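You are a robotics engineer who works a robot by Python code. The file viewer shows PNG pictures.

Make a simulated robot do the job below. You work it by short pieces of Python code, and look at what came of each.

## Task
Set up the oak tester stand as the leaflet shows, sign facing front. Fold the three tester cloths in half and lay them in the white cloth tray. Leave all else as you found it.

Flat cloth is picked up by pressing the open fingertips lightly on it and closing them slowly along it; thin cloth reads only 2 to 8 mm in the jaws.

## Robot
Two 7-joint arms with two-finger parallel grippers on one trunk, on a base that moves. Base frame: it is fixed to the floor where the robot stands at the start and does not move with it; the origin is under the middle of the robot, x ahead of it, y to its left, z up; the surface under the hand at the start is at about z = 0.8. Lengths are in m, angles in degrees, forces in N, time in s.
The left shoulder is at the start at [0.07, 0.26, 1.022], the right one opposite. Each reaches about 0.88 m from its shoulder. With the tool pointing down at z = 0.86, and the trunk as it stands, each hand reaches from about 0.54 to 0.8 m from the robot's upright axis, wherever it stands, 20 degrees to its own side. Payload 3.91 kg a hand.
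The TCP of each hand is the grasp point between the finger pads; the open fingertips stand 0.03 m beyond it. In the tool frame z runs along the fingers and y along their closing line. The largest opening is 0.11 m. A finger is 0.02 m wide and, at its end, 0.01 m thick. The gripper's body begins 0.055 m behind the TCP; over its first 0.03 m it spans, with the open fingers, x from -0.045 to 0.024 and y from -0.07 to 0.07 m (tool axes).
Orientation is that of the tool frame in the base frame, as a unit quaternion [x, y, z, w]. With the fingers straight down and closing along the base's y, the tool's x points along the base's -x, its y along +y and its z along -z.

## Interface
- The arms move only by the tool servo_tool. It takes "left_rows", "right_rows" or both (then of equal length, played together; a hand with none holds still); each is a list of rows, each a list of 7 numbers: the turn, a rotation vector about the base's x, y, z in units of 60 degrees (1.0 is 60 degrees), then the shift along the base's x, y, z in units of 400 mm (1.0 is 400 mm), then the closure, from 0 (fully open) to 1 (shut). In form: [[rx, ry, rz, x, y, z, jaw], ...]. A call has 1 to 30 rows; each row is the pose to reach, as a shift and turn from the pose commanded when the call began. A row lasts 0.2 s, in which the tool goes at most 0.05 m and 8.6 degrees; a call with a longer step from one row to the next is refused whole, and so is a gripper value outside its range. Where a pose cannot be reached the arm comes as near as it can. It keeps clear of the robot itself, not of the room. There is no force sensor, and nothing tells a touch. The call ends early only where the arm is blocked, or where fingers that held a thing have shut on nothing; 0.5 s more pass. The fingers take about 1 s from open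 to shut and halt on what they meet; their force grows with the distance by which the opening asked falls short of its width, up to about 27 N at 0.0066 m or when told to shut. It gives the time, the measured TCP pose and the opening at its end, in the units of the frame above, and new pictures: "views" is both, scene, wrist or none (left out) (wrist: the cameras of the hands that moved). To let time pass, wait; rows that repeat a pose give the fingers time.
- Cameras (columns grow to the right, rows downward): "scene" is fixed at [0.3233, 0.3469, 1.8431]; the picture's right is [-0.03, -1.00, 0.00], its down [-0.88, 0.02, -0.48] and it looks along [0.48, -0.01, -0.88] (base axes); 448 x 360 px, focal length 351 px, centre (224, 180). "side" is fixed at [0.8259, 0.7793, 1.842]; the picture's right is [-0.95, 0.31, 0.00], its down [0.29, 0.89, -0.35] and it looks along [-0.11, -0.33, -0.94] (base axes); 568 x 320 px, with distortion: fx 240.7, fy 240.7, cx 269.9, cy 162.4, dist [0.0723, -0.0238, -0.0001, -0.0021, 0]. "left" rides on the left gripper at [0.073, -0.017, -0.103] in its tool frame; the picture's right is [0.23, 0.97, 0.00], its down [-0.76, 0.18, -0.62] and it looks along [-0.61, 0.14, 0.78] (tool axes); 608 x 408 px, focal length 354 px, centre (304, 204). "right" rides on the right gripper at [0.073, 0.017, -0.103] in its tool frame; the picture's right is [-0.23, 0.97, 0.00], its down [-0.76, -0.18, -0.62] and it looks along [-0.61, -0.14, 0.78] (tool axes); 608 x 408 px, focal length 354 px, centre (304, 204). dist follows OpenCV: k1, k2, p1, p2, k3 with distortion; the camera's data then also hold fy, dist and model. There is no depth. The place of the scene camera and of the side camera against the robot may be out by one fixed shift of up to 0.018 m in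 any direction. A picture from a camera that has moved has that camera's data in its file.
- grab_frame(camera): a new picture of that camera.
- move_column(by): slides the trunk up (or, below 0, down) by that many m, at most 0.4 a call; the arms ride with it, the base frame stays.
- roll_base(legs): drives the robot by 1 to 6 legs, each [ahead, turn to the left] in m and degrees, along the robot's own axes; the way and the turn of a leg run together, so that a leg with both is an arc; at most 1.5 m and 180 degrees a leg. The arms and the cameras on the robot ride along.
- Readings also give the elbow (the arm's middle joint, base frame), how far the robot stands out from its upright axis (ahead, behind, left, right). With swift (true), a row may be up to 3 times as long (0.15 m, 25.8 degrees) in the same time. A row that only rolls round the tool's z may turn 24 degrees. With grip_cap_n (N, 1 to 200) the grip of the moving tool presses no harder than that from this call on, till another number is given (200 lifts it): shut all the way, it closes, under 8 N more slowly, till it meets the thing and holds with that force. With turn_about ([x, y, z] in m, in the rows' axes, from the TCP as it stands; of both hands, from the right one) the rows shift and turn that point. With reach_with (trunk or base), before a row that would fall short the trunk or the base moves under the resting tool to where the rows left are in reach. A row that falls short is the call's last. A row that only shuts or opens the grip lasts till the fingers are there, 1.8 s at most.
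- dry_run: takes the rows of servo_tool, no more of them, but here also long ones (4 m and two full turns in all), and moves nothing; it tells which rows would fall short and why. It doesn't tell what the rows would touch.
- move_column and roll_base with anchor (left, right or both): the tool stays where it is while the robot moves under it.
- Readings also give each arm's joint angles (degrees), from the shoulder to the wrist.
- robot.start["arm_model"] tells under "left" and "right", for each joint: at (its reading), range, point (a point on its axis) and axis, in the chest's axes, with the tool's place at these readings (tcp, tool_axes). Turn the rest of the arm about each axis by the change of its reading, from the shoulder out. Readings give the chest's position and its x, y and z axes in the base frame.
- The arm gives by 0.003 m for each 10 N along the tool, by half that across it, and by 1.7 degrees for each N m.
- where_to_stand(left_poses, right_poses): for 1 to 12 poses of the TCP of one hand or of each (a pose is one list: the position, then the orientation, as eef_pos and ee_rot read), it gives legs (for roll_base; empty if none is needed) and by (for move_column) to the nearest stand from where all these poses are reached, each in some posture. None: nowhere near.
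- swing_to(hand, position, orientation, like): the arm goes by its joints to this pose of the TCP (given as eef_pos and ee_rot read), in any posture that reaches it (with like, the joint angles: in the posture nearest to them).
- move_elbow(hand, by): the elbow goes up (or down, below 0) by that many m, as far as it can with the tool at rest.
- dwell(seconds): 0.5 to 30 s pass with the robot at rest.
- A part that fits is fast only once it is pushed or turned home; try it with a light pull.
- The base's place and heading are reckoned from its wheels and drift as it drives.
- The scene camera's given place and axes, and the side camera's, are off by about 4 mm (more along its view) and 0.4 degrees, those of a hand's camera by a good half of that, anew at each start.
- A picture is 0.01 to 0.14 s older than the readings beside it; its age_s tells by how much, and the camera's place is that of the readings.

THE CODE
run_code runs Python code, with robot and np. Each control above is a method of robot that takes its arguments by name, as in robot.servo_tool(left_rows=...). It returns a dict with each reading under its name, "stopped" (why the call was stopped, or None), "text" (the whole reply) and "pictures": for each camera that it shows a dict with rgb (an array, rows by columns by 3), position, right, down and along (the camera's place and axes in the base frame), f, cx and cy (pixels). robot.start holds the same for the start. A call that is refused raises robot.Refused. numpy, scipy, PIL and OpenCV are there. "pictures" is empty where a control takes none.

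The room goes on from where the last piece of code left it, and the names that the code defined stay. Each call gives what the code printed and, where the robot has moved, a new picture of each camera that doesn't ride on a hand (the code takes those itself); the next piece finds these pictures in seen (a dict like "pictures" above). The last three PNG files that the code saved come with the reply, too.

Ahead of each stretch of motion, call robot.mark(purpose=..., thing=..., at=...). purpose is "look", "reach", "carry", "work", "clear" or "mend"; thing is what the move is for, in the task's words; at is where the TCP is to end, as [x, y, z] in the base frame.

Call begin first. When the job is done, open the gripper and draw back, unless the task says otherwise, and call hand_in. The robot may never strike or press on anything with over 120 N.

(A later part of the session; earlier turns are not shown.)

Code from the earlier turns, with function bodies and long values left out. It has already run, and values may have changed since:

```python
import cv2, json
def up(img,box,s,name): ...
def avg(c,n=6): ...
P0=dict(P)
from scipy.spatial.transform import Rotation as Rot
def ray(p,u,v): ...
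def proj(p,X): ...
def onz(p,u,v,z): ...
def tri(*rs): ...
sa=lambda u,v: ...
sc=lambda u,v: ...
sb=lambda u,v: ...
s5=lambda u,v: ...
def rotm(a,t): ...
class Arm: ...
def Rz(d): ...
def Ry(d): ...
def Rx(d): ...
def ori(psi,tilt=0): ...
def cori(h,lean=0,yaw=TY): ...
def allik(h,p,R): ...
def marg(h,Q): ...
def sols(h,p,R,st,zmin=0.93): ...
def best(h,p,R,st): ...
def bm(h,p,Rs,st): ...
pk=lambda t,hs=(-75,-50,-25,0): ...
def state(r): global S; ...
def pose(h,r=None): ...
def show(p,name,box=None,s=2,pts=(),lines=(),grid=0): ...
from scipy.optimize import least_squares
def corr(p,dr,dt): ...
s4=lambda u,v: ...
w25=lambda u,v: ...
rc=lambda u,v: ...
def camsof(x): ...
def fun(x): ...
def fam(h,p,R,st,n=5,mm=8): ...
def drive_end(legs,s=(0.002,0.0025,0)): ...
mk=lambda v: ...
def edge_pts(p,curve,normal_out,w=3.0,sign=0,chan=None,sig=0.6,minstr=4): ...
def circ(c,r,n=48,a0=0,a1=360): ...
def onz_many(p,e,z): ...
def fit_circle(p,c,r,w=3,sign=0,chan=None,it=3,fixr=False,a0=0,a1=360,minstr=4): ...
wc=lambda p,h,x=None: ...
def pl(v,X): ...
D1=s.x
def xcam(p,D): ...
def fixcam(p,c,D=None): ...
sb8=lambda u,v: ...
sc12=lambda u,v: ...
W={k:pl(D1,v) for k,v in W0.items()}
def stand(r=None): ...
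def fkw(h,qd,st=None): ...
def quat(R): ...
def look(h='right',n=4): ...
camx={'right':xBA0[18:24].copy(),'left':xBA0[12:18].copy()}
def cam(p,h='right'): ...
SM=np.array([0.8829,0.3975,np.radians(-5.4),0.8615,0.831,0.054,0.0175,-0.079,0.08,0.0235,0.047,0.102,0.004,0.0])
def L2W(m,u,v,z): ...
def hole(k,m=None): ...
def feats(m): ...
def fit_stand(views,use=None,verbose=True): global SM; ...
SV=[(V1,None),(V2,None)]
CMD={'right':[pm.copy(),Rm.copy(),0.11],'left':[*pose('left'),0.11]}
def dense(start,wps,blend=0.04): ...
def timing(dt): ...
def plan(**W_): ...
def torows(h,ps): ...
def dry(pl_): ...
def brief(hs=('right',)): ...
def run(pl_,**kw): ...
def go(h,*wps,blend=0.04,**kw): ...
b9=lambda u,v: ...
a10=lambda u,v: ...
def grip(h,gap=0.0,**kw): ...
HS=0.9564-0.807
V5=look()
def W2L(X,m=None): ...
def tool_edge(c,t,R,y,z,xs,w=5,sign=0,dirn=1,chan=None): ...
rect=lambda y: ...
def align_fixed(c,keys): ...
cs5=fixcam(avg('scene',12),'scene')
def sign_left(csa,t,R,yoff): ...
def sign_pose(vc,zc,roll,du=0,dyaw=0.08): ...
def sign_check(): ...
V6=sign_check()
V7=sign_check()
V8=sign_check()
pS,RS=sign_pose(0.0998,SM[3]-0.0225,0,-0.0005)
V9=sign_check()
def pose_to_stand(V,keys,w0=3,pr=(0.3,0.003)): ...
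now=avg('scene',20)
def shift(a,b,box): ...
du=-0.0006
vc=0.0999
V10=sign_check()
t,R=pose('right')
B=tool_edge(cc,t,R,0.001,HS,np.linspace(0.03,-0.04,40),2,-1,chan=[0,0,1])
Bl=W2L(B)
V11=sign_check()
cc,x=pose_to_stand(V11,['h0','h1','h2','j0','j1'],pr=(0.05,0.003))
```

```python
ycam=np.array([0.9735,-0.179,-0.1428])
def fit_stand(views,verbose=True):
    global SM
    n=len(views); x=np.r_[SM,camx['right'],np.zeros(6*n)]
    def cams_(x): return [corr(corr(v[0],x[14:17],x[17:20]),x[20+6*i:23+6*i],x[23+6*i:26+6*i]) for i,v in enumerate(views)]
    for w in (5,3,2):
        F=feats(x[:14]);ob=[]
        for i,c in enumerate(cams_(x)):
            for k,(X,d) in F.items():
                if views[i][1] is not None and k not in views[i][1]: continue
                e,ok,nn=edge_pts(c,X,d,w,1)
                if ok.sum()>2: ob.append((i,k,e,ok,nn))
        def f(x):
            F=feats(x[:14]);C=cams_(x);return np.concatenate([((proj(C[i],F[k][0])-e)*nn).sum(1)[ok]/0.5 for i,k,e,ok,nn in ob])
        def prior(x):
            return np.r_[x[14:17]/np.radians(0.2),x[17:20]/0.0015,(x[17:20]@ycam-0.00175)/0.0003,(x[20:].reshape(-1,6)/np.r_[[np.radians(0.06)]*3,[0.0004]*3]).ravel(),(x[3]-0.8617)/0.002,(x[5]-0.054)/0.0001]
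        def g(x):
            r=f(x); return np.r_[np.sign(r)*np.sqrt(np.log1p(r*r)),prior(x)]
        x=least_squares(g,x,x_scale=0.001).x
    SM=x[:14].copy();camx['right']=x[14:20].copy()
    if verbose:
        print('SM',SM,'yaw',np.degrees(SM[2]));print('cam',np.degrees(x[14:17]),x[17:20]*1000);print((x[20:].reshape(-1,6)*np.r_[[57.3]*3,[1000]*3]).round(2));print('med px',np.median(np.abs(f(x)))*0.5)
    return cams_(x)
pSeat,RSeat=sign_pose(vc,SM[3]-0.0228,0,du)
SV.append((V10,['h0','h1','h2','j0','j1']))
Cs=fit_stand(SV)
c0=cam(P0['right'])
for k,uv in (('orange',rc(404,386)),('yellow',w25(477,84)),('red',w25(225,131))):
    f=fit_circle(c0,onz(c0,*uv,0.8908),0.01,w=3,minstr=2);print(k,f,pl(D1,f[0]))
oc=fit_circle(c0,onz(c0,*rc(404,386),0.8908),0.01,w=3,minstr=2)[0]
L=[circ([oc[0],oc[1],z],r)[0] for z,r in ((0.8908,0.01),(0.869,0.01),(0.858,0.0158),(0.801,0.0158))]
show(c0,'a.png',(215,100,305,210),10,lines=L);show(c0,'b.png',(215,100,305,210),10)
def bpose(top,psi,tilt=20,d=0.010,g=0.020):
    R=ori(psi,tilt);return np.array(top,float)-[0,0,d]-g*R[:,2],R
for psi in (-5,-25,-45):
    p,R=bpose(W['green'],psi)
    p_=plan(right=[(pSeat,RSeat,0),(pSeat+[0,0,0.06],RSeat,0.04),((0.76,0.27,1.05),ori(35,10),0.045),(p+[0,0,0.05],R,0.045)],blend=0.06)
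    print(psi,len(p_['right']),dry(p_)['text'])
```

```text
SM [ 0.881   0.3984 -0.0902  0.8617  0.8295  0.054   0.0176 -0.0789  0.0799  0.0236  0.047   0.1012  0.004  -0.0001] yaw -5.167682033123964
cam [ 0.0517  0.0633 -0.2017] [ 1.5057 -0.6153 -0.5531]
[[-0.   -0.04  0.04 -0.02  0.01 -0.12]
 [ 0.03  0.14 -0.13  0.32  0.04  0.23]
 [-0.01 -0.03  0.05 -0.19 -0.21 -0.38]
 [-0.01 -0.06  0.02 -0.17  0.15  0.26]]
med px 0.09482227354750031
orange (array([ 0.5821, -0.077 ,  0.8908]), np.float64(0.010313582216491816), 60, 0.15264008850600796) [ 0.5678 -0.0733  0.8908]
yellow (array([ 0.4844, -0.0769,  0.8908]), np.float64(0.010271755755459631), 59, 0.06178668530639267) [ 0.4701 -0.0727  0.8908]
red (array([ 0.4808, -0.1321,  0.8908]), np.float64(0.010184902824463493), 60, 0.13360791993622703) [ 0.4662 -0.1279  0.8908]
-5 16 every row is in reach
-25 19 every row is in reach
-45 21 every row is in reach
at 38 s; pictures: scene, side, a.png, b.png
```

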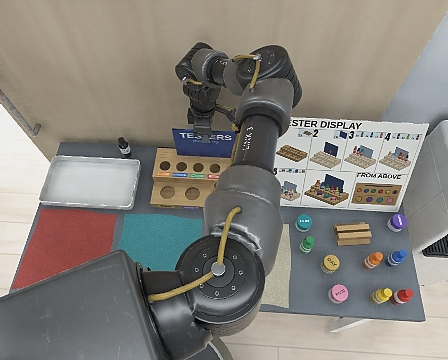

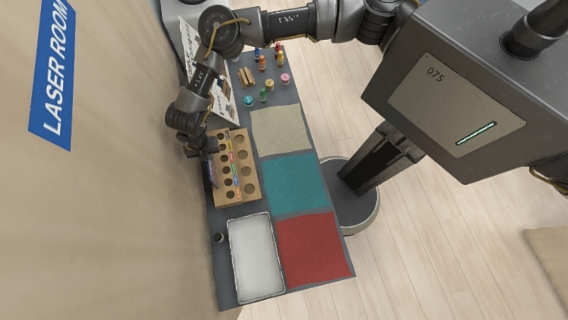

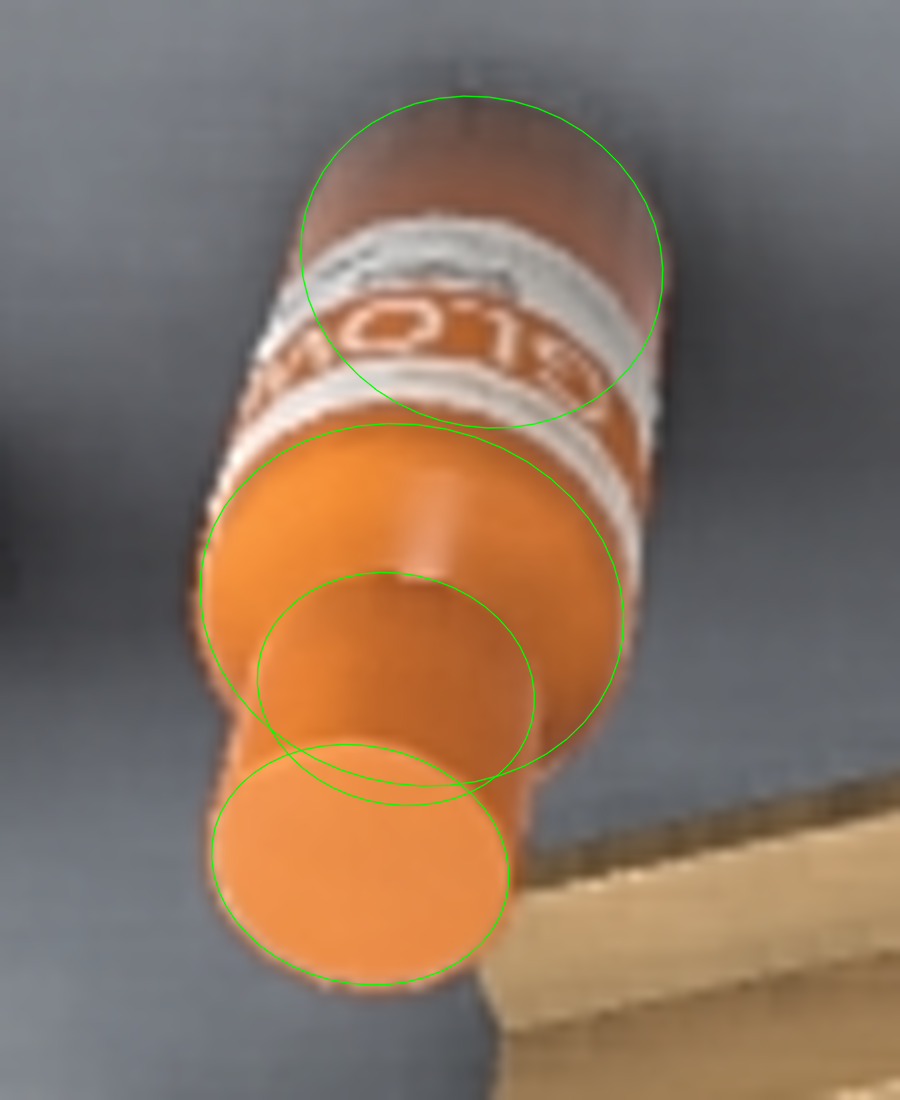

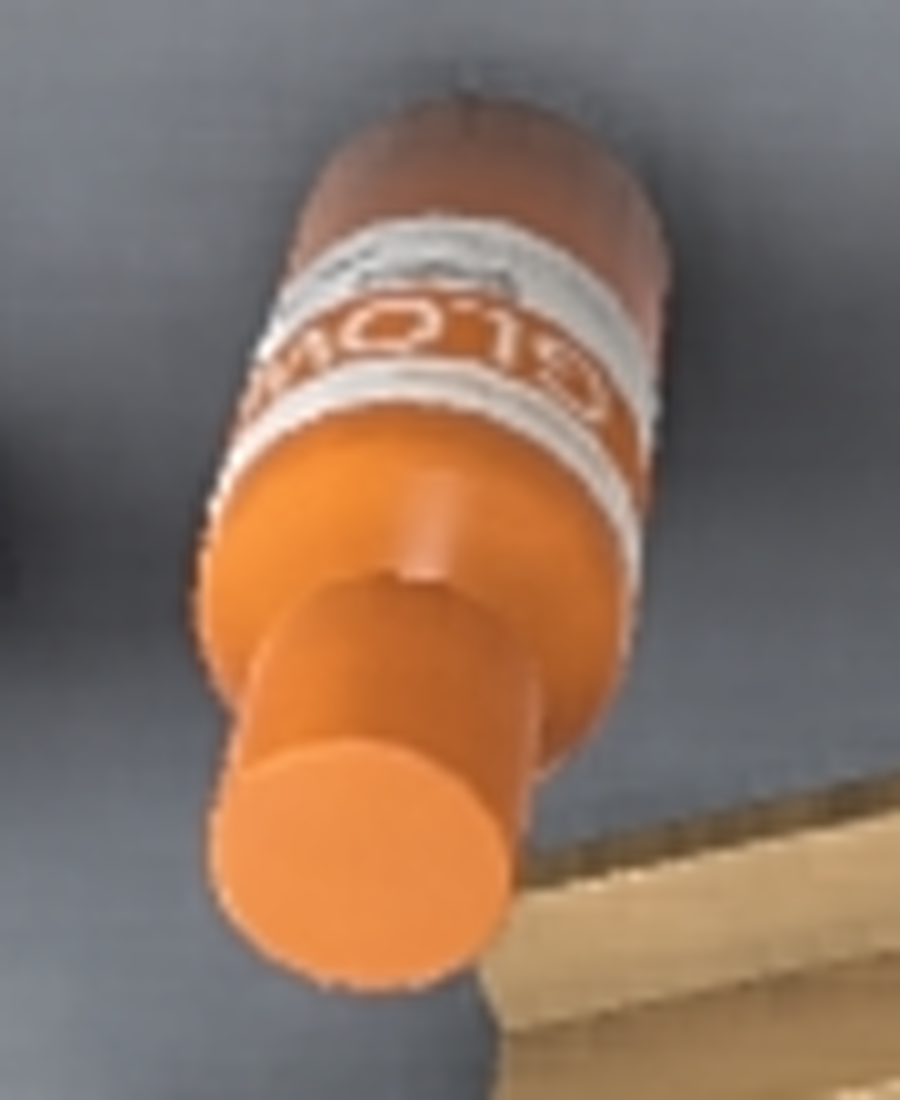

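```python
robot.mark(purpose='clear',thing='sign',at=(pSeat+[0,0,0.06]).tolist())
run({'right':[((CMD['right'][0]+pSeat)/2,RSeat,0),(pSeat,RSeat,0),(pSeat,RSeat,0.04)]})
V12=look()
c=cam(V12);t,R=pose('right')
up_=lambda u:[L2W(SM,SM[10]+u,v,0.9995) for v in (-0.06,-0.02,0.03)]
show(c,'a.png',(150,0,450,280),4,lines=[up_(0.003),up_(-0.003)])
```

```text
t=38.7 right p=[0.9266 0.3958 0.9887] err=[-0.0705  0.1774  0.4317] mm, [ 0.01  0.16 -0.23] deg gap=0.0395 q=[85.7, 41.3, -116.0, 70.1, -61.8, 6.6, 58.9] el=[0.765, 0.262, 1.362] chest=[0.2347, 0.5715, 1.3976] stopped=None
at 39 s; pictures: scene, side, a.png
```

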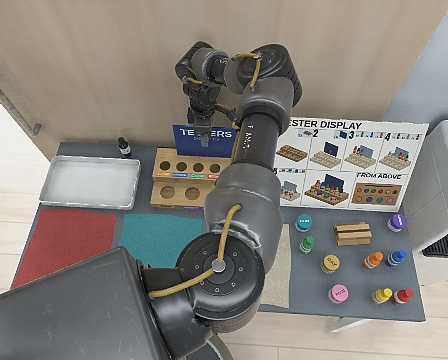

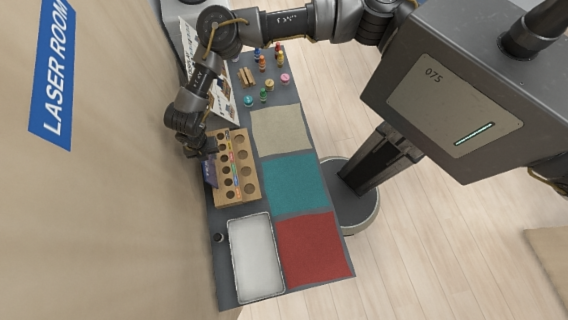

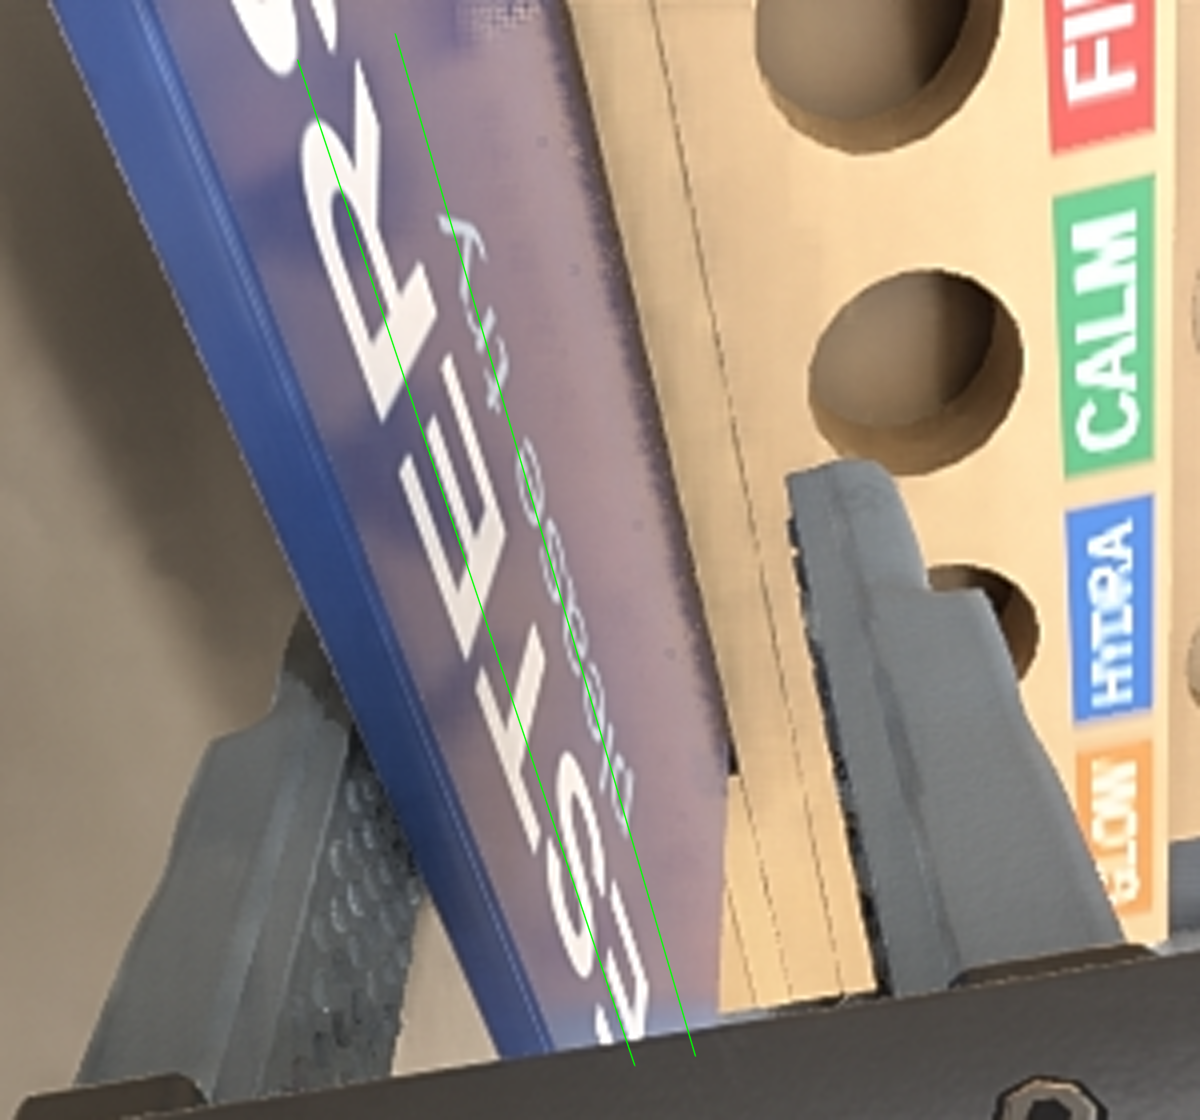

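```python
def sign_lean(V):
    c=cam(V);best_=None
    out=[]
    for u0 in np.arange(-0.016,0.018,0.001):
        X=np.array([L2W(SM,SM[10]+u0+0.003,v,0.9992) for v in np.linspace(-0.05,-0.015,20)]);e,ok,nn=edge_pts(c,X,np.tile([1.,0,0],(20,1)),2.5,0,chan=[1,0,-1],minstr=8)
        if ok.sum()>15: out.append(round(float(np.median(W2L(onz_many(c,e[ok],0.9992))[:,0]-SM[10]-0.003)),4))
    return sorted(set(out))
print('top offset before',sign_lean(V12))
eu=Rz(np.degrees(SM[2]))[:,0];evv=Rz(np.degrees(SM[2]))[:,1]
Rl=Rot.from_rotvec(np.radians(1.0)*evv).as_matrix()@RSeat; pl_=pSeat+eu*0.0036
robot.mark(purpose='mend',thing='sign',at=pl_.tolist())
grip('right',0.0)
run({'right':[(pSeat+[0,0,0.0022],RSeat,0),((pSeat+pl_)/2+[0,0,0.0025],Rot.from_rotvec(np.radians(0.5)*evv).as_matrix()@RSeat,0),(pl_+[0,0,0.0025],Rl,0),(pl_+[0,0,0.0012],Rl,0),(pl_+[0,0,-0.0005],Rl,0)]})
V13=look();print(sign_lean(V13))
show(cam(V13),'a.png',(150,0,450,280),4,lines=[up_(0.003),up_(-0.003)])
```

```text
top offset before [-0.0162, 0.0071, 0.0126, 0.0127]
t=39.5 right p=[0.9267 0.3956 0.9885] err=[ 0.0295 -0.0226  0.2317] mm, [ 0.01  0.16 -0.23] deg gap=0.0057 q=[85.7, 41.3, -116.0, 70.1, -61.8, 6.6, 58.9] el=[0.765, 0.262, 1.362] chest=[0.2352, 0.5715, 1.3977] stopped=None
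t=40.7 right p=[0.9307 0.3959 0.9885] err=[0.4442 0.6016 0.7317] mm, [-0.04  0.14 -0.07] deg gap=0.0057 q=[85.6, 40.4, -116.2, 67.6, -62.2, 8.5, 57.5] el=[0.766, 0.268, 1.361] chest=[0.2353, 0.5715, 1.3977] stopped=None
[-0.0026, 0.0031]
at 41 s; pictures: scene, side, a.png
```

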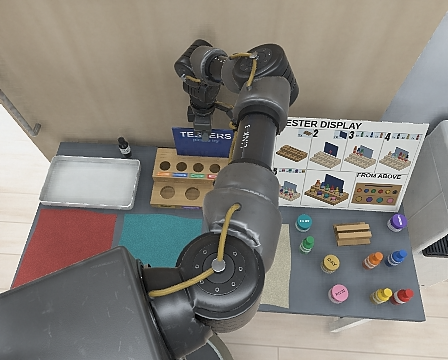

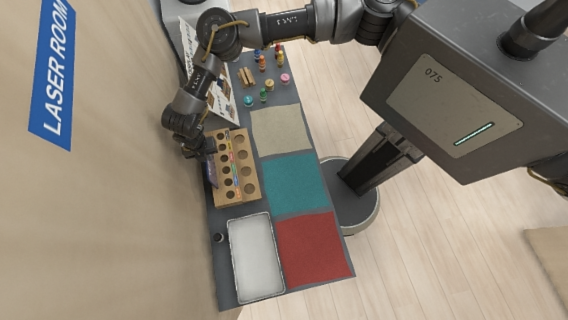

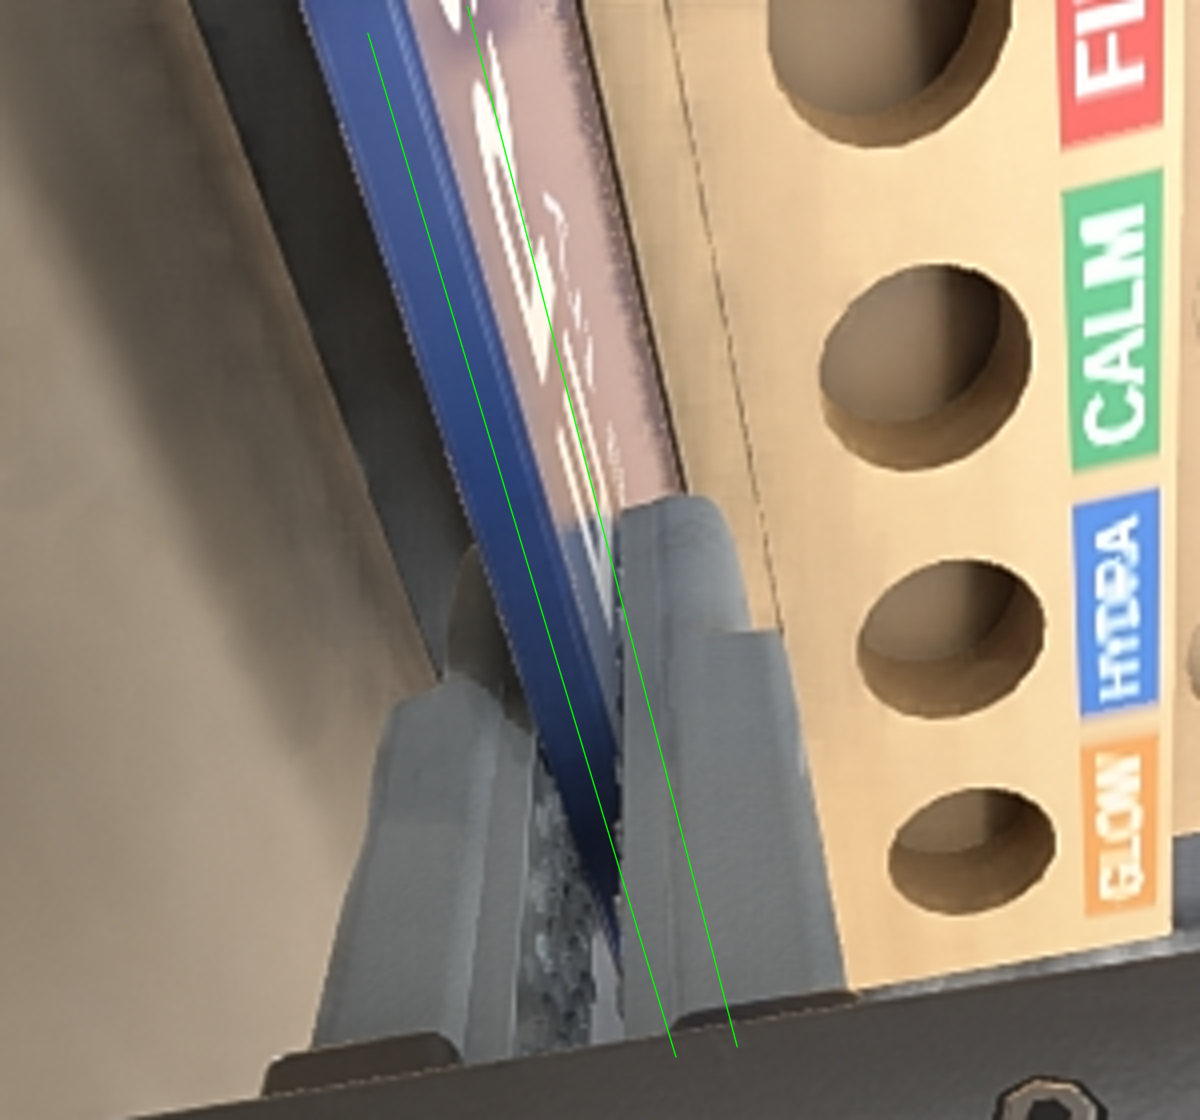

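```python
robot.mark(purpose='clear',thing='sign',at=(pl_+[0,0,0.06]).tolist())
p,R,g=CMD['right']
run({'right':[(p+[0,0,0.0003],R,0.013),(p+[0,0,0.0006],R,0.025),(p+[0,0,0.001],R,0.04)]})
V14=look();print(sign_lean(V14))
show(cam(V14),'a.png',(150,0,450,280),4,lines=[up_(0.003),up_(-0.003)])
```

```text
t=42.1 right p=[0.9305 0.3952 0.989 ] err=[ 0.2442 -0.0984  0.2317] mm, [-0.04  0.14  0.09] deg gap=0.0395 q=[85.7, 40.5, -116.2, 67.7, -62.3, 8.4, 57.4] el=[0.766, 0.267, 1.361] chest=[0.2353, 0.5714, 1.3977] stopped=None
[-0.0127, -0.0012, 0.0045]
at 42 s; pictures: scene, side, a.png
```

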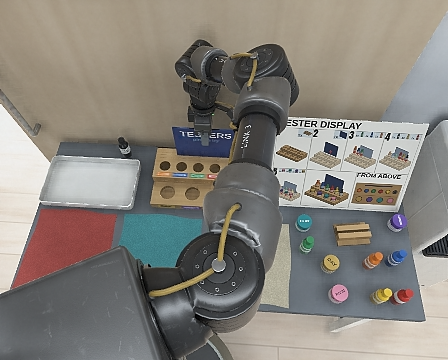

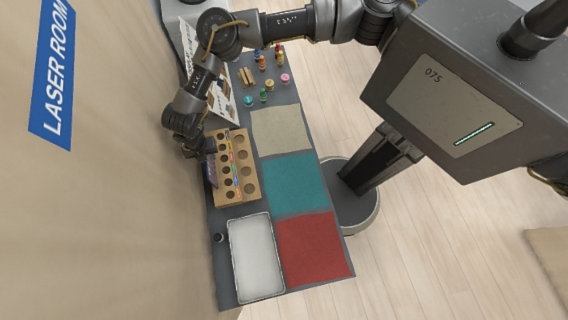

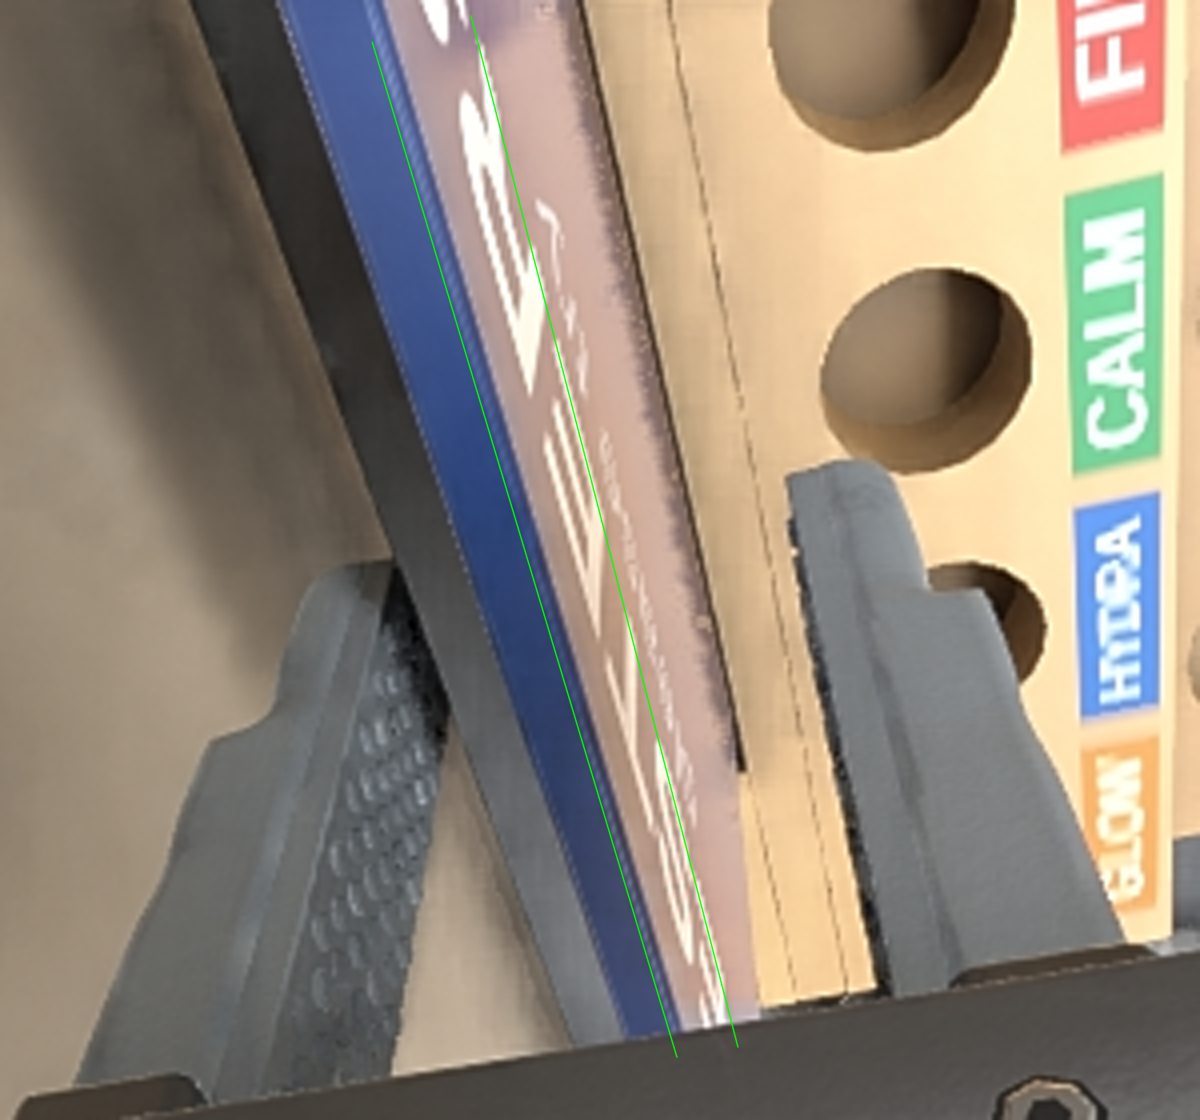

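```python
TOP=0.8908
psiG=-20
p,R=bpose(W['green'],psiG);pc,Rc,_=CMD['right']
robot.mark(purpose='reach',thing='green bottle',at=p.tolist())
p_=plan(right=[(pc+[0,0,0.07],Rc,0.04,0.03),((0.77,0.28,1.04),ori(35,10),0.045),(p+[0,0,0.04],R,0.045)],blend=0.03)
print(len(p_['right']),dry(p_)['text'])
run(p_)
V=look();c=cam(V)
f=fit_circle(c,W['green'],0.0103,w=6,minstr=2);print(f,W['green'])
show(c,'a.png',(100,0,500,300),3,lines=[circ([f[0][0],f[0][1],z],r)[0] for z,r in ((TOP,f[1]),(0.801,0.016))])
```

```text
18 every row is in reach
t=46.1 right p=[0.6162 0.1078 0.94  ] err=[-0.1642 -0.7081  0.4061] mm, [-0.02 -0.11  0.12] deg gap=0.0456 q=[53.1, 97.3, -128.0, 122.0, 1.0, -39.7, 125.6] el=[0.516, -0.003, 1.397] chest=[0.2353, 0.5713, 1.3979] stopped=None
(array([0.624 , 0.1055, 0.8908]), np.float64(0.010313302725829449), 58, 0.1478449554260476) [0.6228 0.1062 0.8908]
at 46 s; pictures: scene, side, a.png
```

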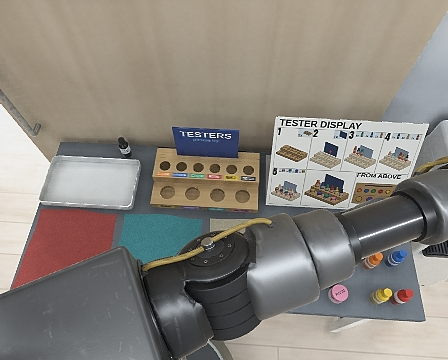

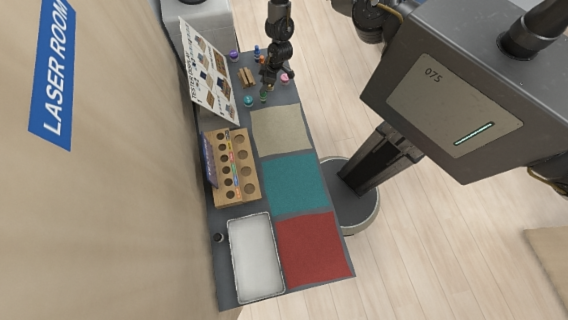

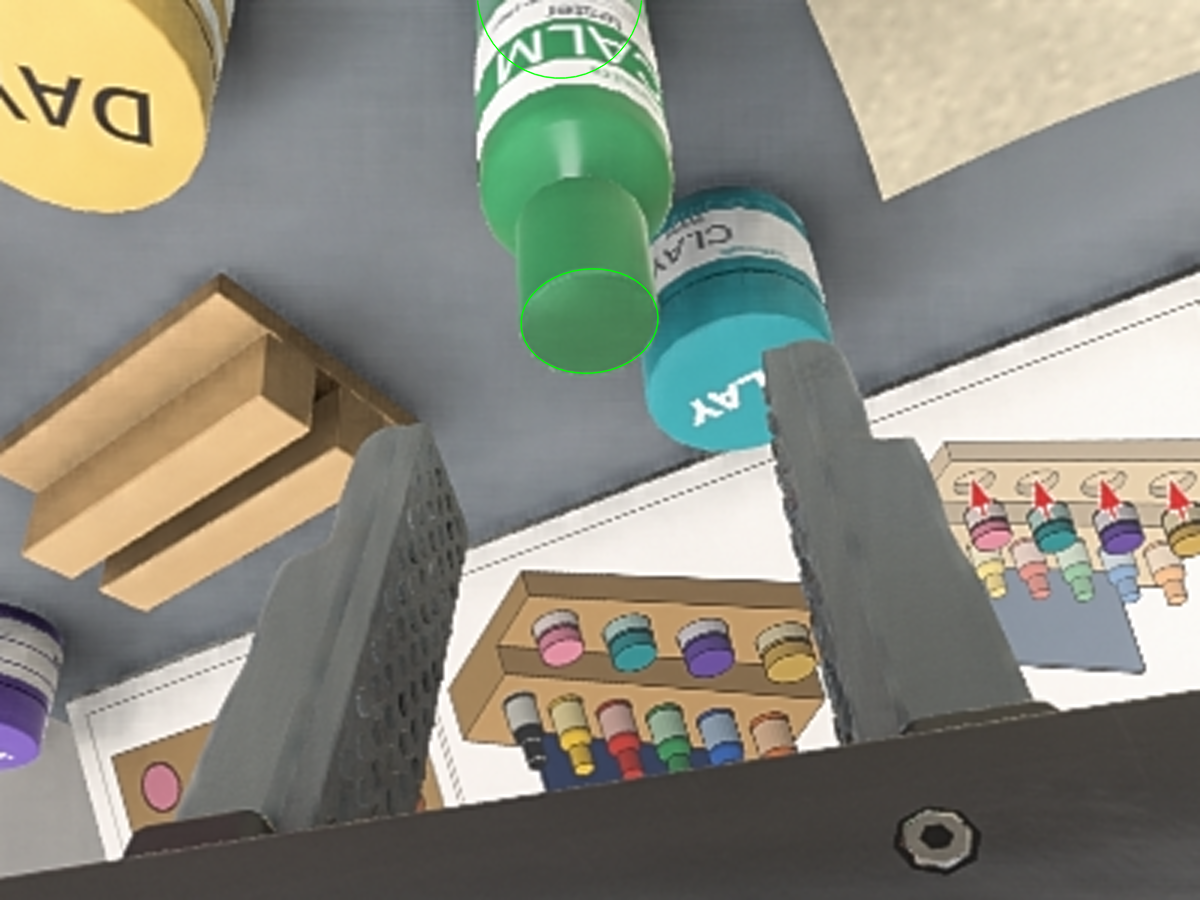

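```python
top=f[0].copy();top[0]-=0.0003
p,R=bpose(top,psiG)
go('right',(p,R,0.038,0.02));grip('right',0.0)
VG=look();c=cam(VG)
t,R=pose('right')
f2=fit_circle(c,top,0.0103,w=4,minstr=2,a0=90+psiG,a1=270+psiG);print(f2)
L=[circ([top[0],top[1],z],r)[0] for z,r in ((TOP,0.0103),(0.8008,0.016),(0.858,0.016))]
show(c,'a.png',(200,0,420,280),4,lines=L);show(c,'b.png',(200,0,420,280),4)
```

```text
t=47.4 right p=[0.6172 0.1076 0.8997] err=[-0.099  -0.2112  0.1061] mm, [-0.15 -0.08  0.21] deg gap=0.0391 q=[49.6, 89.5, -132.0, 115.6, 9.2, -39.2, 126.8] el=[0.551, 0.011, 1.365] chest=[0.2351, 0.5713, 1.398] stopped=None
t=48.3 right p=[0.6163 0.1077 0.9002] err=[-0.999  -0.1112  0.6061] mm, [-0.15 -0.08  0.21] deg gap=0.0198 q=[49.6, 89.5, -132.0, 115.8, 9.3, -39.3, 126.7] el=[0.55, 0.011, 1.365] chest=[0.235, 0.5715, 1.398] stopped=None
(array([0.6242, 0.105 , 0.8908]), np.float64(0.009934599495312795), 59, 0.16022369355588387)
at 48 s; pictures: scene, side, a.png, b.png
```

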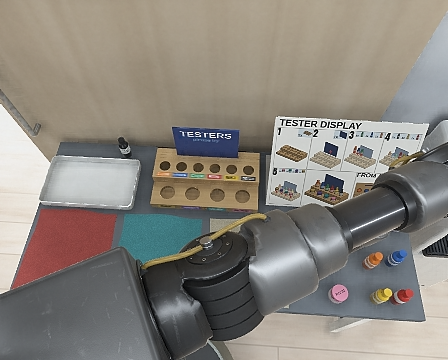

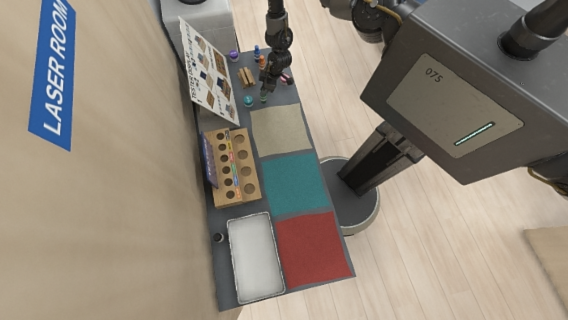

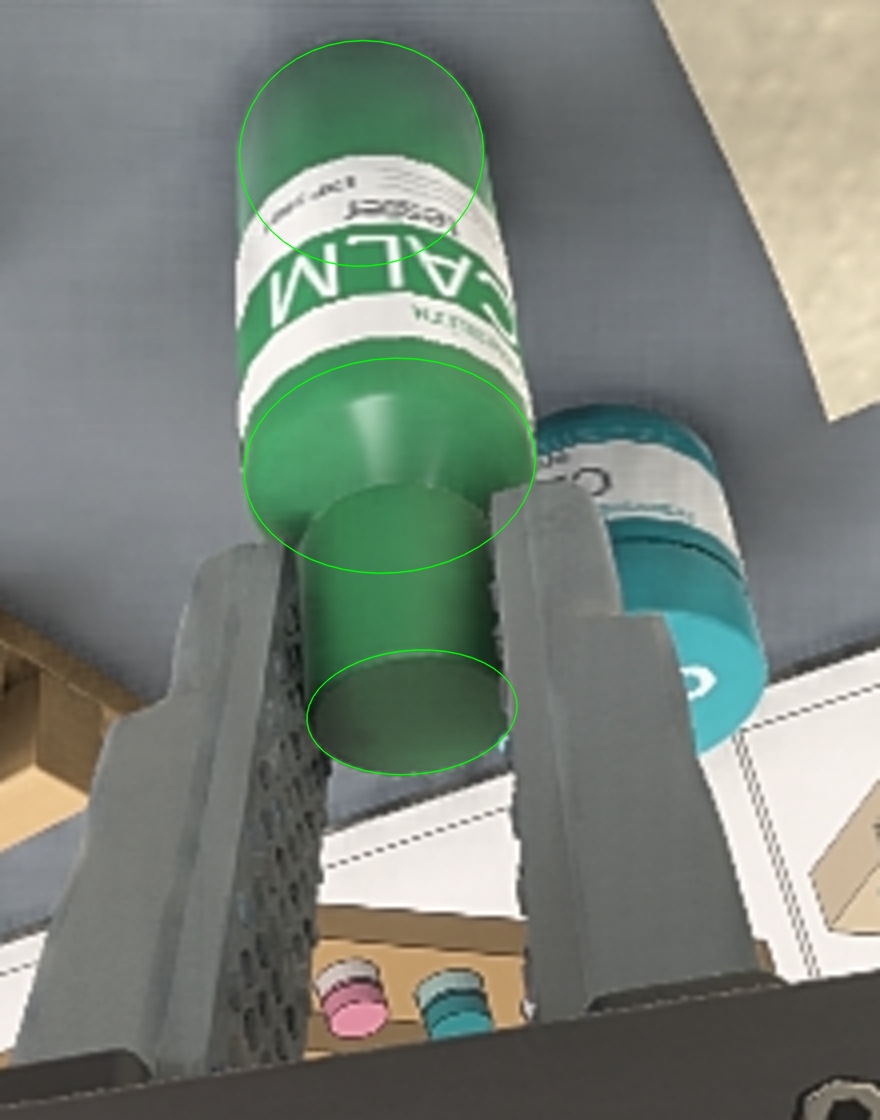

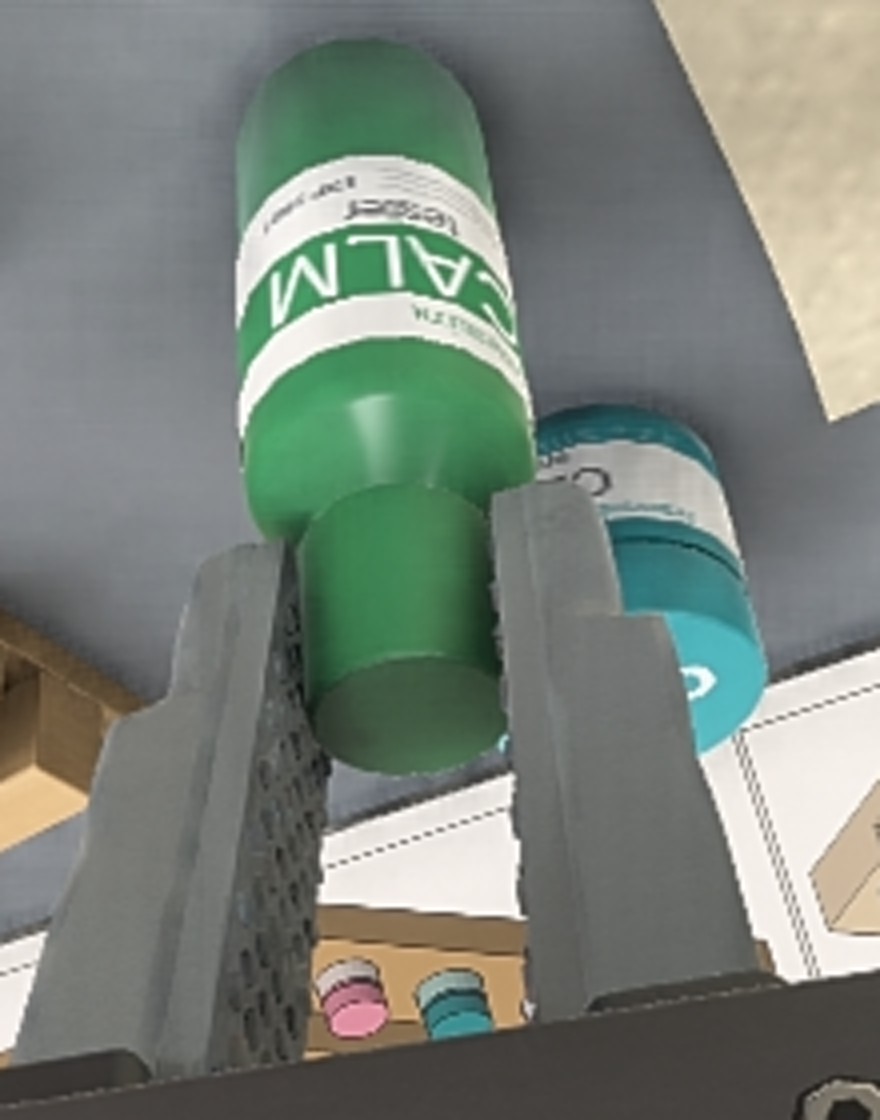

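```python
def fit_foot(c,ctr,r,psi,w=4,chan=None,minstr=2):
    """bottom circle of an upright cylinder from the arc facing the camera"""
    d=c['position'][:2]-ctr[:2];a=np.degrees(np.arctan2(d[1],d[0]))
    return fit_circle(c,ctr,r,w=w,fixr=True,a0=a-95,a1=a+95,chan=chan,minstr=minstr)
ff=fit_foot(c,np.array([top[0],top[1],0.8008]),0.016,psiG);print(ff)
HELD=dict(bt=R.T@(ff[0]-t),tilt=20,r=0.016,ref=VG)
print(HELD['bt'],R.T@(np.array([top[0],top[1],0.8008])-CMD['right'][0]))
def hpose(foot,psi):
    R=ori(psi,HELD['tilt']);return np.array(foot,float)-R@HELD['bt'],R
eu=Rz(np.degrees(SM[2]))[:,0]
def to_hole(k,psi,psi0,via=(),lift=0.04,dryonly=False):
    pc,Rc,g=CMD['right'];H=hole(k)
    w=[(pc+[0,0,lift],Rc,g,0.03)]+[(*hpose(v,ps),g) for v,ps in via]+[(*hpose(H-0.05*eu+[0,0,0.028],psi),g),(*hpose(H+[0,0,0.024],psi),g,0.03),(*hpose(H+[0,0,0.007],psi),g,0.015)]
    p_=plan(right=w,blend=0.04);d=dry(p_)['text'];print(len(p_['right']),d)
    if 'every row' in d and not dryonly: run(p_)
    return p_
robot.mark(purpose='carry',thing='green bottle',at=hpose(hole('h2')-[0,0,0.022],-5)[0].tolist())
to_hole('h2',-5,psiG,via=[((0.70,0.22,0.89),-14)])
V=look();c=cam(V);t,R=pose('right');foot=t+R@HELD['bt']
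show(c,'a.png',(0,0,608,260),2.5,lines=[v[0] for v in feats(SM).values()]+[circ(foot,0.016)[0]])
print(shift(VG,V,(268,40,320,85)))
```

```text
(array([0.6233, 0.1055, 0.8008]), 0.016, 59, 0.09116384514614578)
[0.0273 0.0005 0.0959] [0.0276 0.0002 0.0951]
15 right hand would fall short: row 10 (row 10: joint 5, 7 at its end (1 is at the shoulder); short by 0.041 m and 1.0 degrees; another posture of the arm reaches the last pose; with reach_with the robot looks for a place from which the rows are in reach)
[ 0.0004 -0.0218]
at 48 s; pictures: scene, side, a.png
```

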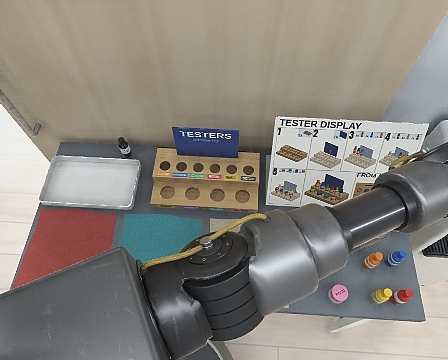

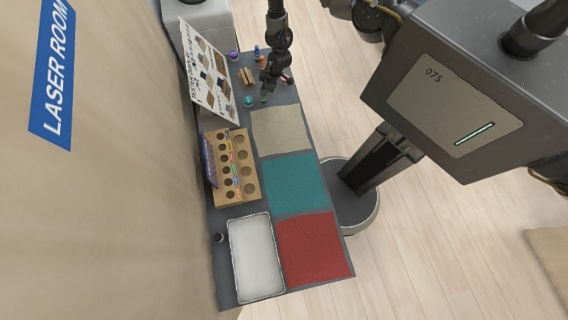

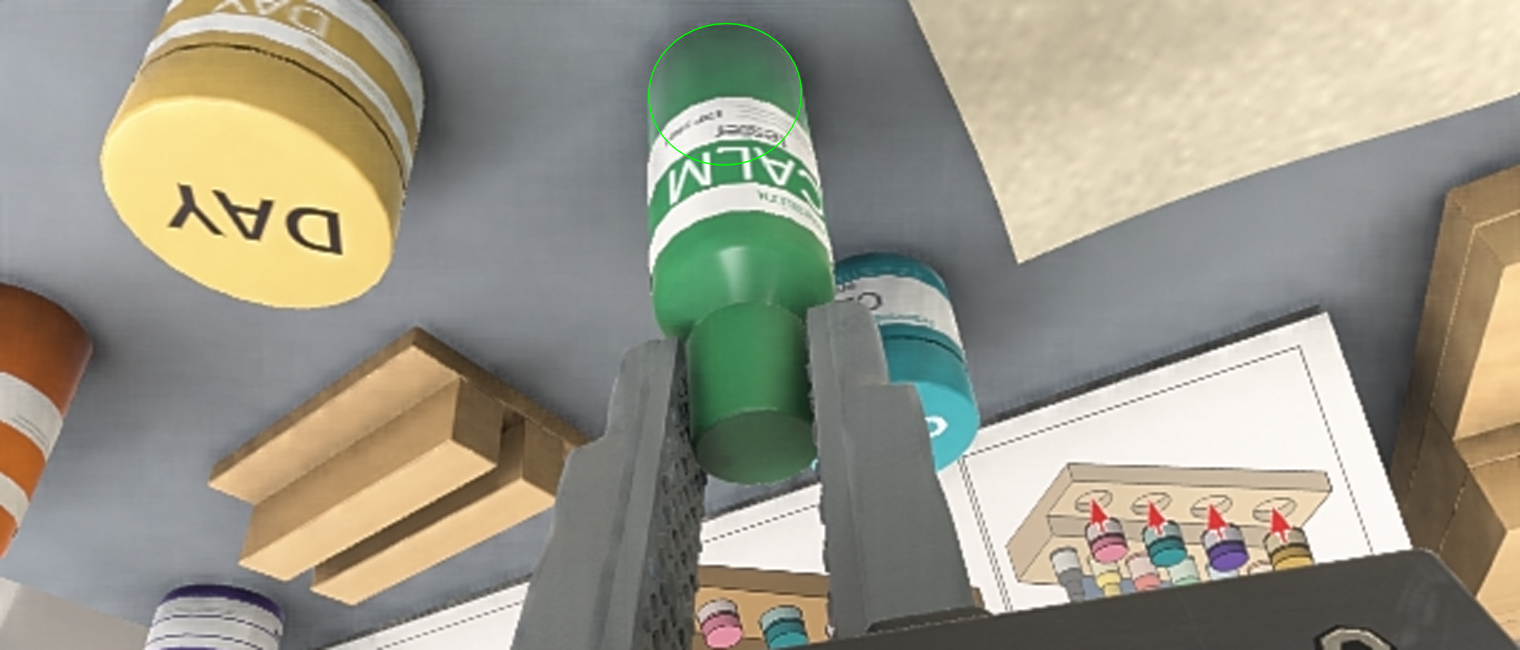

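```python
for psi in (5,12,20):
  for v,ps in (((0.70,0.22,0.89),psi),((0.74,0.20,0.885),psi),((0.74,0.20,0.885),psi+20),((0.68,0.25,0.885),psi+20)):
    print(psi,v,ps,end=' ');to_hole('h2',psi,psiG,via=[(v,ps)],dryonly=True)
def manif(h,p,R,n=12,mm=2):
    Q,E=sols(h,p,R,stand(),0.9);m=marg(h,Q);ok=m>mm;Q,E,m=Q[ok],E[ok],m[ok]
    if len(Q)==0: print('   none');return
    o=np.argsort(Q[:,6])
    for i in o[np.unique(np.linspace(0,len(o)-1,n).astype(int))]: print('    ',Q[i].round(),round(m[i]),E[i].round(2))
for nme,v,ps in (('here',(0.623,0.105,0.84),-20),('via',(0.72,0.22,0.89),0),('h2',hole('h2'),5)):
    print(nme);manif('right',*hpose(v,ps),14)
```

```text
5 (0.7, 0.22, 0.89) 5 15 every row is in reach
5 (0.74, 0.2, 0.885) 5 15 every row is in reach
5 (0.74, 0.2, 0.885) 25 18 every row is in reach
5 (0.68, 0.25, 0.885) 25 17 every row is in reach
12 (0.7, 0.22, 0.89) 12 16 every row is in reach
12 (0.74, 0.2, 0.885) 12 16 every row is in reach
12 (0.74, 0.2, 0.885) 32 19 every row is in reach
12 (0.68, 0.25, 0.885) 32 18 every row is in reach
20 (0.7, 0.22, 0.89) 20 17 every row is in reach
20 (0.74, 0.2, 0.885) 20 17 every row is in reach
20 (0.74, 0.2, 0.885) 40 20 every row is in reach
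20 (0.68, 0.25, 0.885) 40 19 every row is in reach
here
     [ -14.    5.   48.  120.   77. -105.  -75.] 7 [0.36 0.28 1.03]
     [  -9.    1.   56.  120.   63. -103.  -72.] 12 [0.37 0.32 1.02]
     [   0.   -5.   70.  121.   40. -101.  -66.] 14 [0.41 0.37 1.02]
     [   9.   -8.   83.  122.   19. -100.  -60.] 15 [0.45 0.4  1.02]
     [  17.   -8.   96.  122.   -1. -100.  -54.] 15 [0.49 0.42 1.04]
     [  26.   -6.  108.  122.  -21. -100.  -48.] 15 [0.54 0.43 1.05]
     [  33.   -2.  121.  121.  -42. -101.  -42.] 14 [0.58 0.42 1.07]
     [  42.    6.  135.  120.  -66. -103.  -36.] 12 [0.64 0.39 1.1 ]
     [-43.  31.  48. 120. -77. -47. 105.] 7 [0.3  0.08 1.16]
     [ 128.  141. -139.  120.  -63.  -45.  108.] 6 [0.31 0.04 1.21]
     [-59.  47.  35. 121. -51. -43. 111.] 7 [0.32 0.02 1.25]
     [155.  83. 120. 122.  11. -40. 129.] 15 [0.56 0.02 1.41]
     [-61. 103. -33. 122.  21. -40. 132.] 5 [0.61 0.04 1.41]
     [ 69.  37. 137. 119.  80. -48. 147.] 4 [0.73 0.23 1.28]
via
     [ -10.   11.   28.  127.   51. -109.  -48.] 6 [0.4  0.26 1.03]
     [  -2.   -1.   44.  127.   26. -108.  -45.] 7 [0.41 0.35 1.02]
     [   8.   -9.   61.  127.    3. -108.  -42.] 7 [0.45 0.41 1.03]
     [  21.  -13.   78.  127.  -20. -108.  -39.] 7 [0.5  0.46 1.05]
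     [  35.  -13.   99.  127.  -45. -109.  -36.] 6 [0.57 0.49 1.09]
     [  52.   -6.  123.  126.  -76. -111.  -33.] 4 [0.66 0.48 1.15]
     [-33.  80.   2. 127. -52. -40. 132.] 17 [0.53 0.01 1.32]
     [-54.  99.   1. 127. -26. -39. 135.] 12 [0.6  0.04 1.41]
     [-59. 116. -12. 127.  -3. -39. 138.] 7 [0.67 0.1  1.45]
     [100.  32. 144. 127.  46. -40. 144.] 3 [0.77 0.28 1.43]
     [ 86.  18. 129. 126.  72. -42. 147.] 12 [0.78 0.36 1.35]
h2
     [  94.  -11.  143.   99.   30.  -22. -156.] 4 [0.73 0.55 1.4 ]
     [  86.  -19.  125.   98.   44.  -26. -147.] 4 [0.7  0.59 1.35]
     [ 18.  13. -11.  95.  67. -97. -39.] 17 [0.56 0.34 1.06]
     [ 16.  11.  -5.  98.  49. -96. -27.] 19 [0.55 0.35 1.05]
     [ 14.   8.   2.  99.  30. -95. -15.] 20 [0.53 0.35 1.04]
     [ 13.   6.   8. 100.  12. -95.  -3.] 20 [0.52 0.36 1.04]
     [ 14.   4.  15. 100.  -7. -95.   9.] 20 [0.52 0.37 1.04]
     [ 15.   2.  19. 100. -21. -95.  18.] 20 [0.52 0.38 1.04]
     [ 17.   1.  26.  99. -39. -95.  30.] 20 [0.53 0.39 1.04]
     [ 19.  -0.  31.  97. -57. -97.  42.] 18 [0.54 0.4  1.05]
     [ 23.  -2.  37.  94. -75. -99.  54.] 9 [0.56 0.42 1.06]
     [ 50.  49. -64.  94. -71. -41. 138.] 13 [0.7  0.19 1.24]
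     [  76.   49. -107.   97.  -53.  -30.  150.] 22 [0.74 0.21 1.32]
     [  94.   40. -141.   99.  -35.  -23.  162.] 6 [0.77 0.26 1.39]
at 48 s; pictures: scene, side
```

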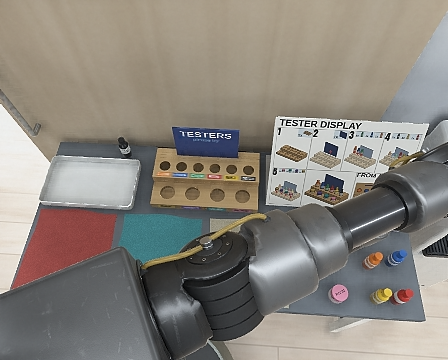

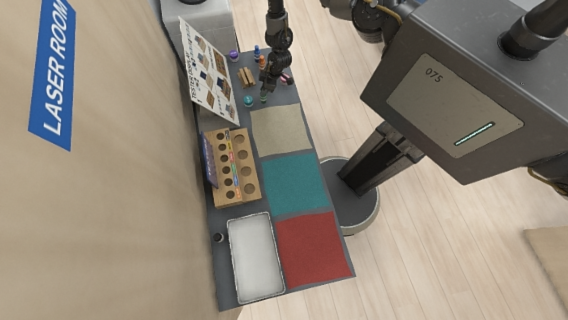

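```python
psiH=8
to_hole('h2',psiH,psiG,via=[((0.72,0.21,0.885),3)])
V=look();c=cam(V);t,R=pose('right');foot=t+R@HELD['bt']
show(c,'a.png',(0,0,608,260),2.5,lines=[v[0] for v in feats(SM).values()]+[circ(foot,0.016)[0]])
print(shift(VG,V,(268,40,320,85)))
```

```text
15 every row is in reach
t=51.8 right p=[0.8763 0.4243 0.9679] err=[-0.1652  0.5906 -0.227 ] mm, [-0.04  0.01  0.15] deg gap=0.0198 q=[71.0, 51.3, -97.9, 97.9, -56.9, -31.5, 144.3] el=[0.732, 0.197, 1.309] chest=[0.2351, 0.5715, 1.3976] stopped=None
[ 0.005  -0.2041]
at 52 s; pictures: scene, side, a.png
```

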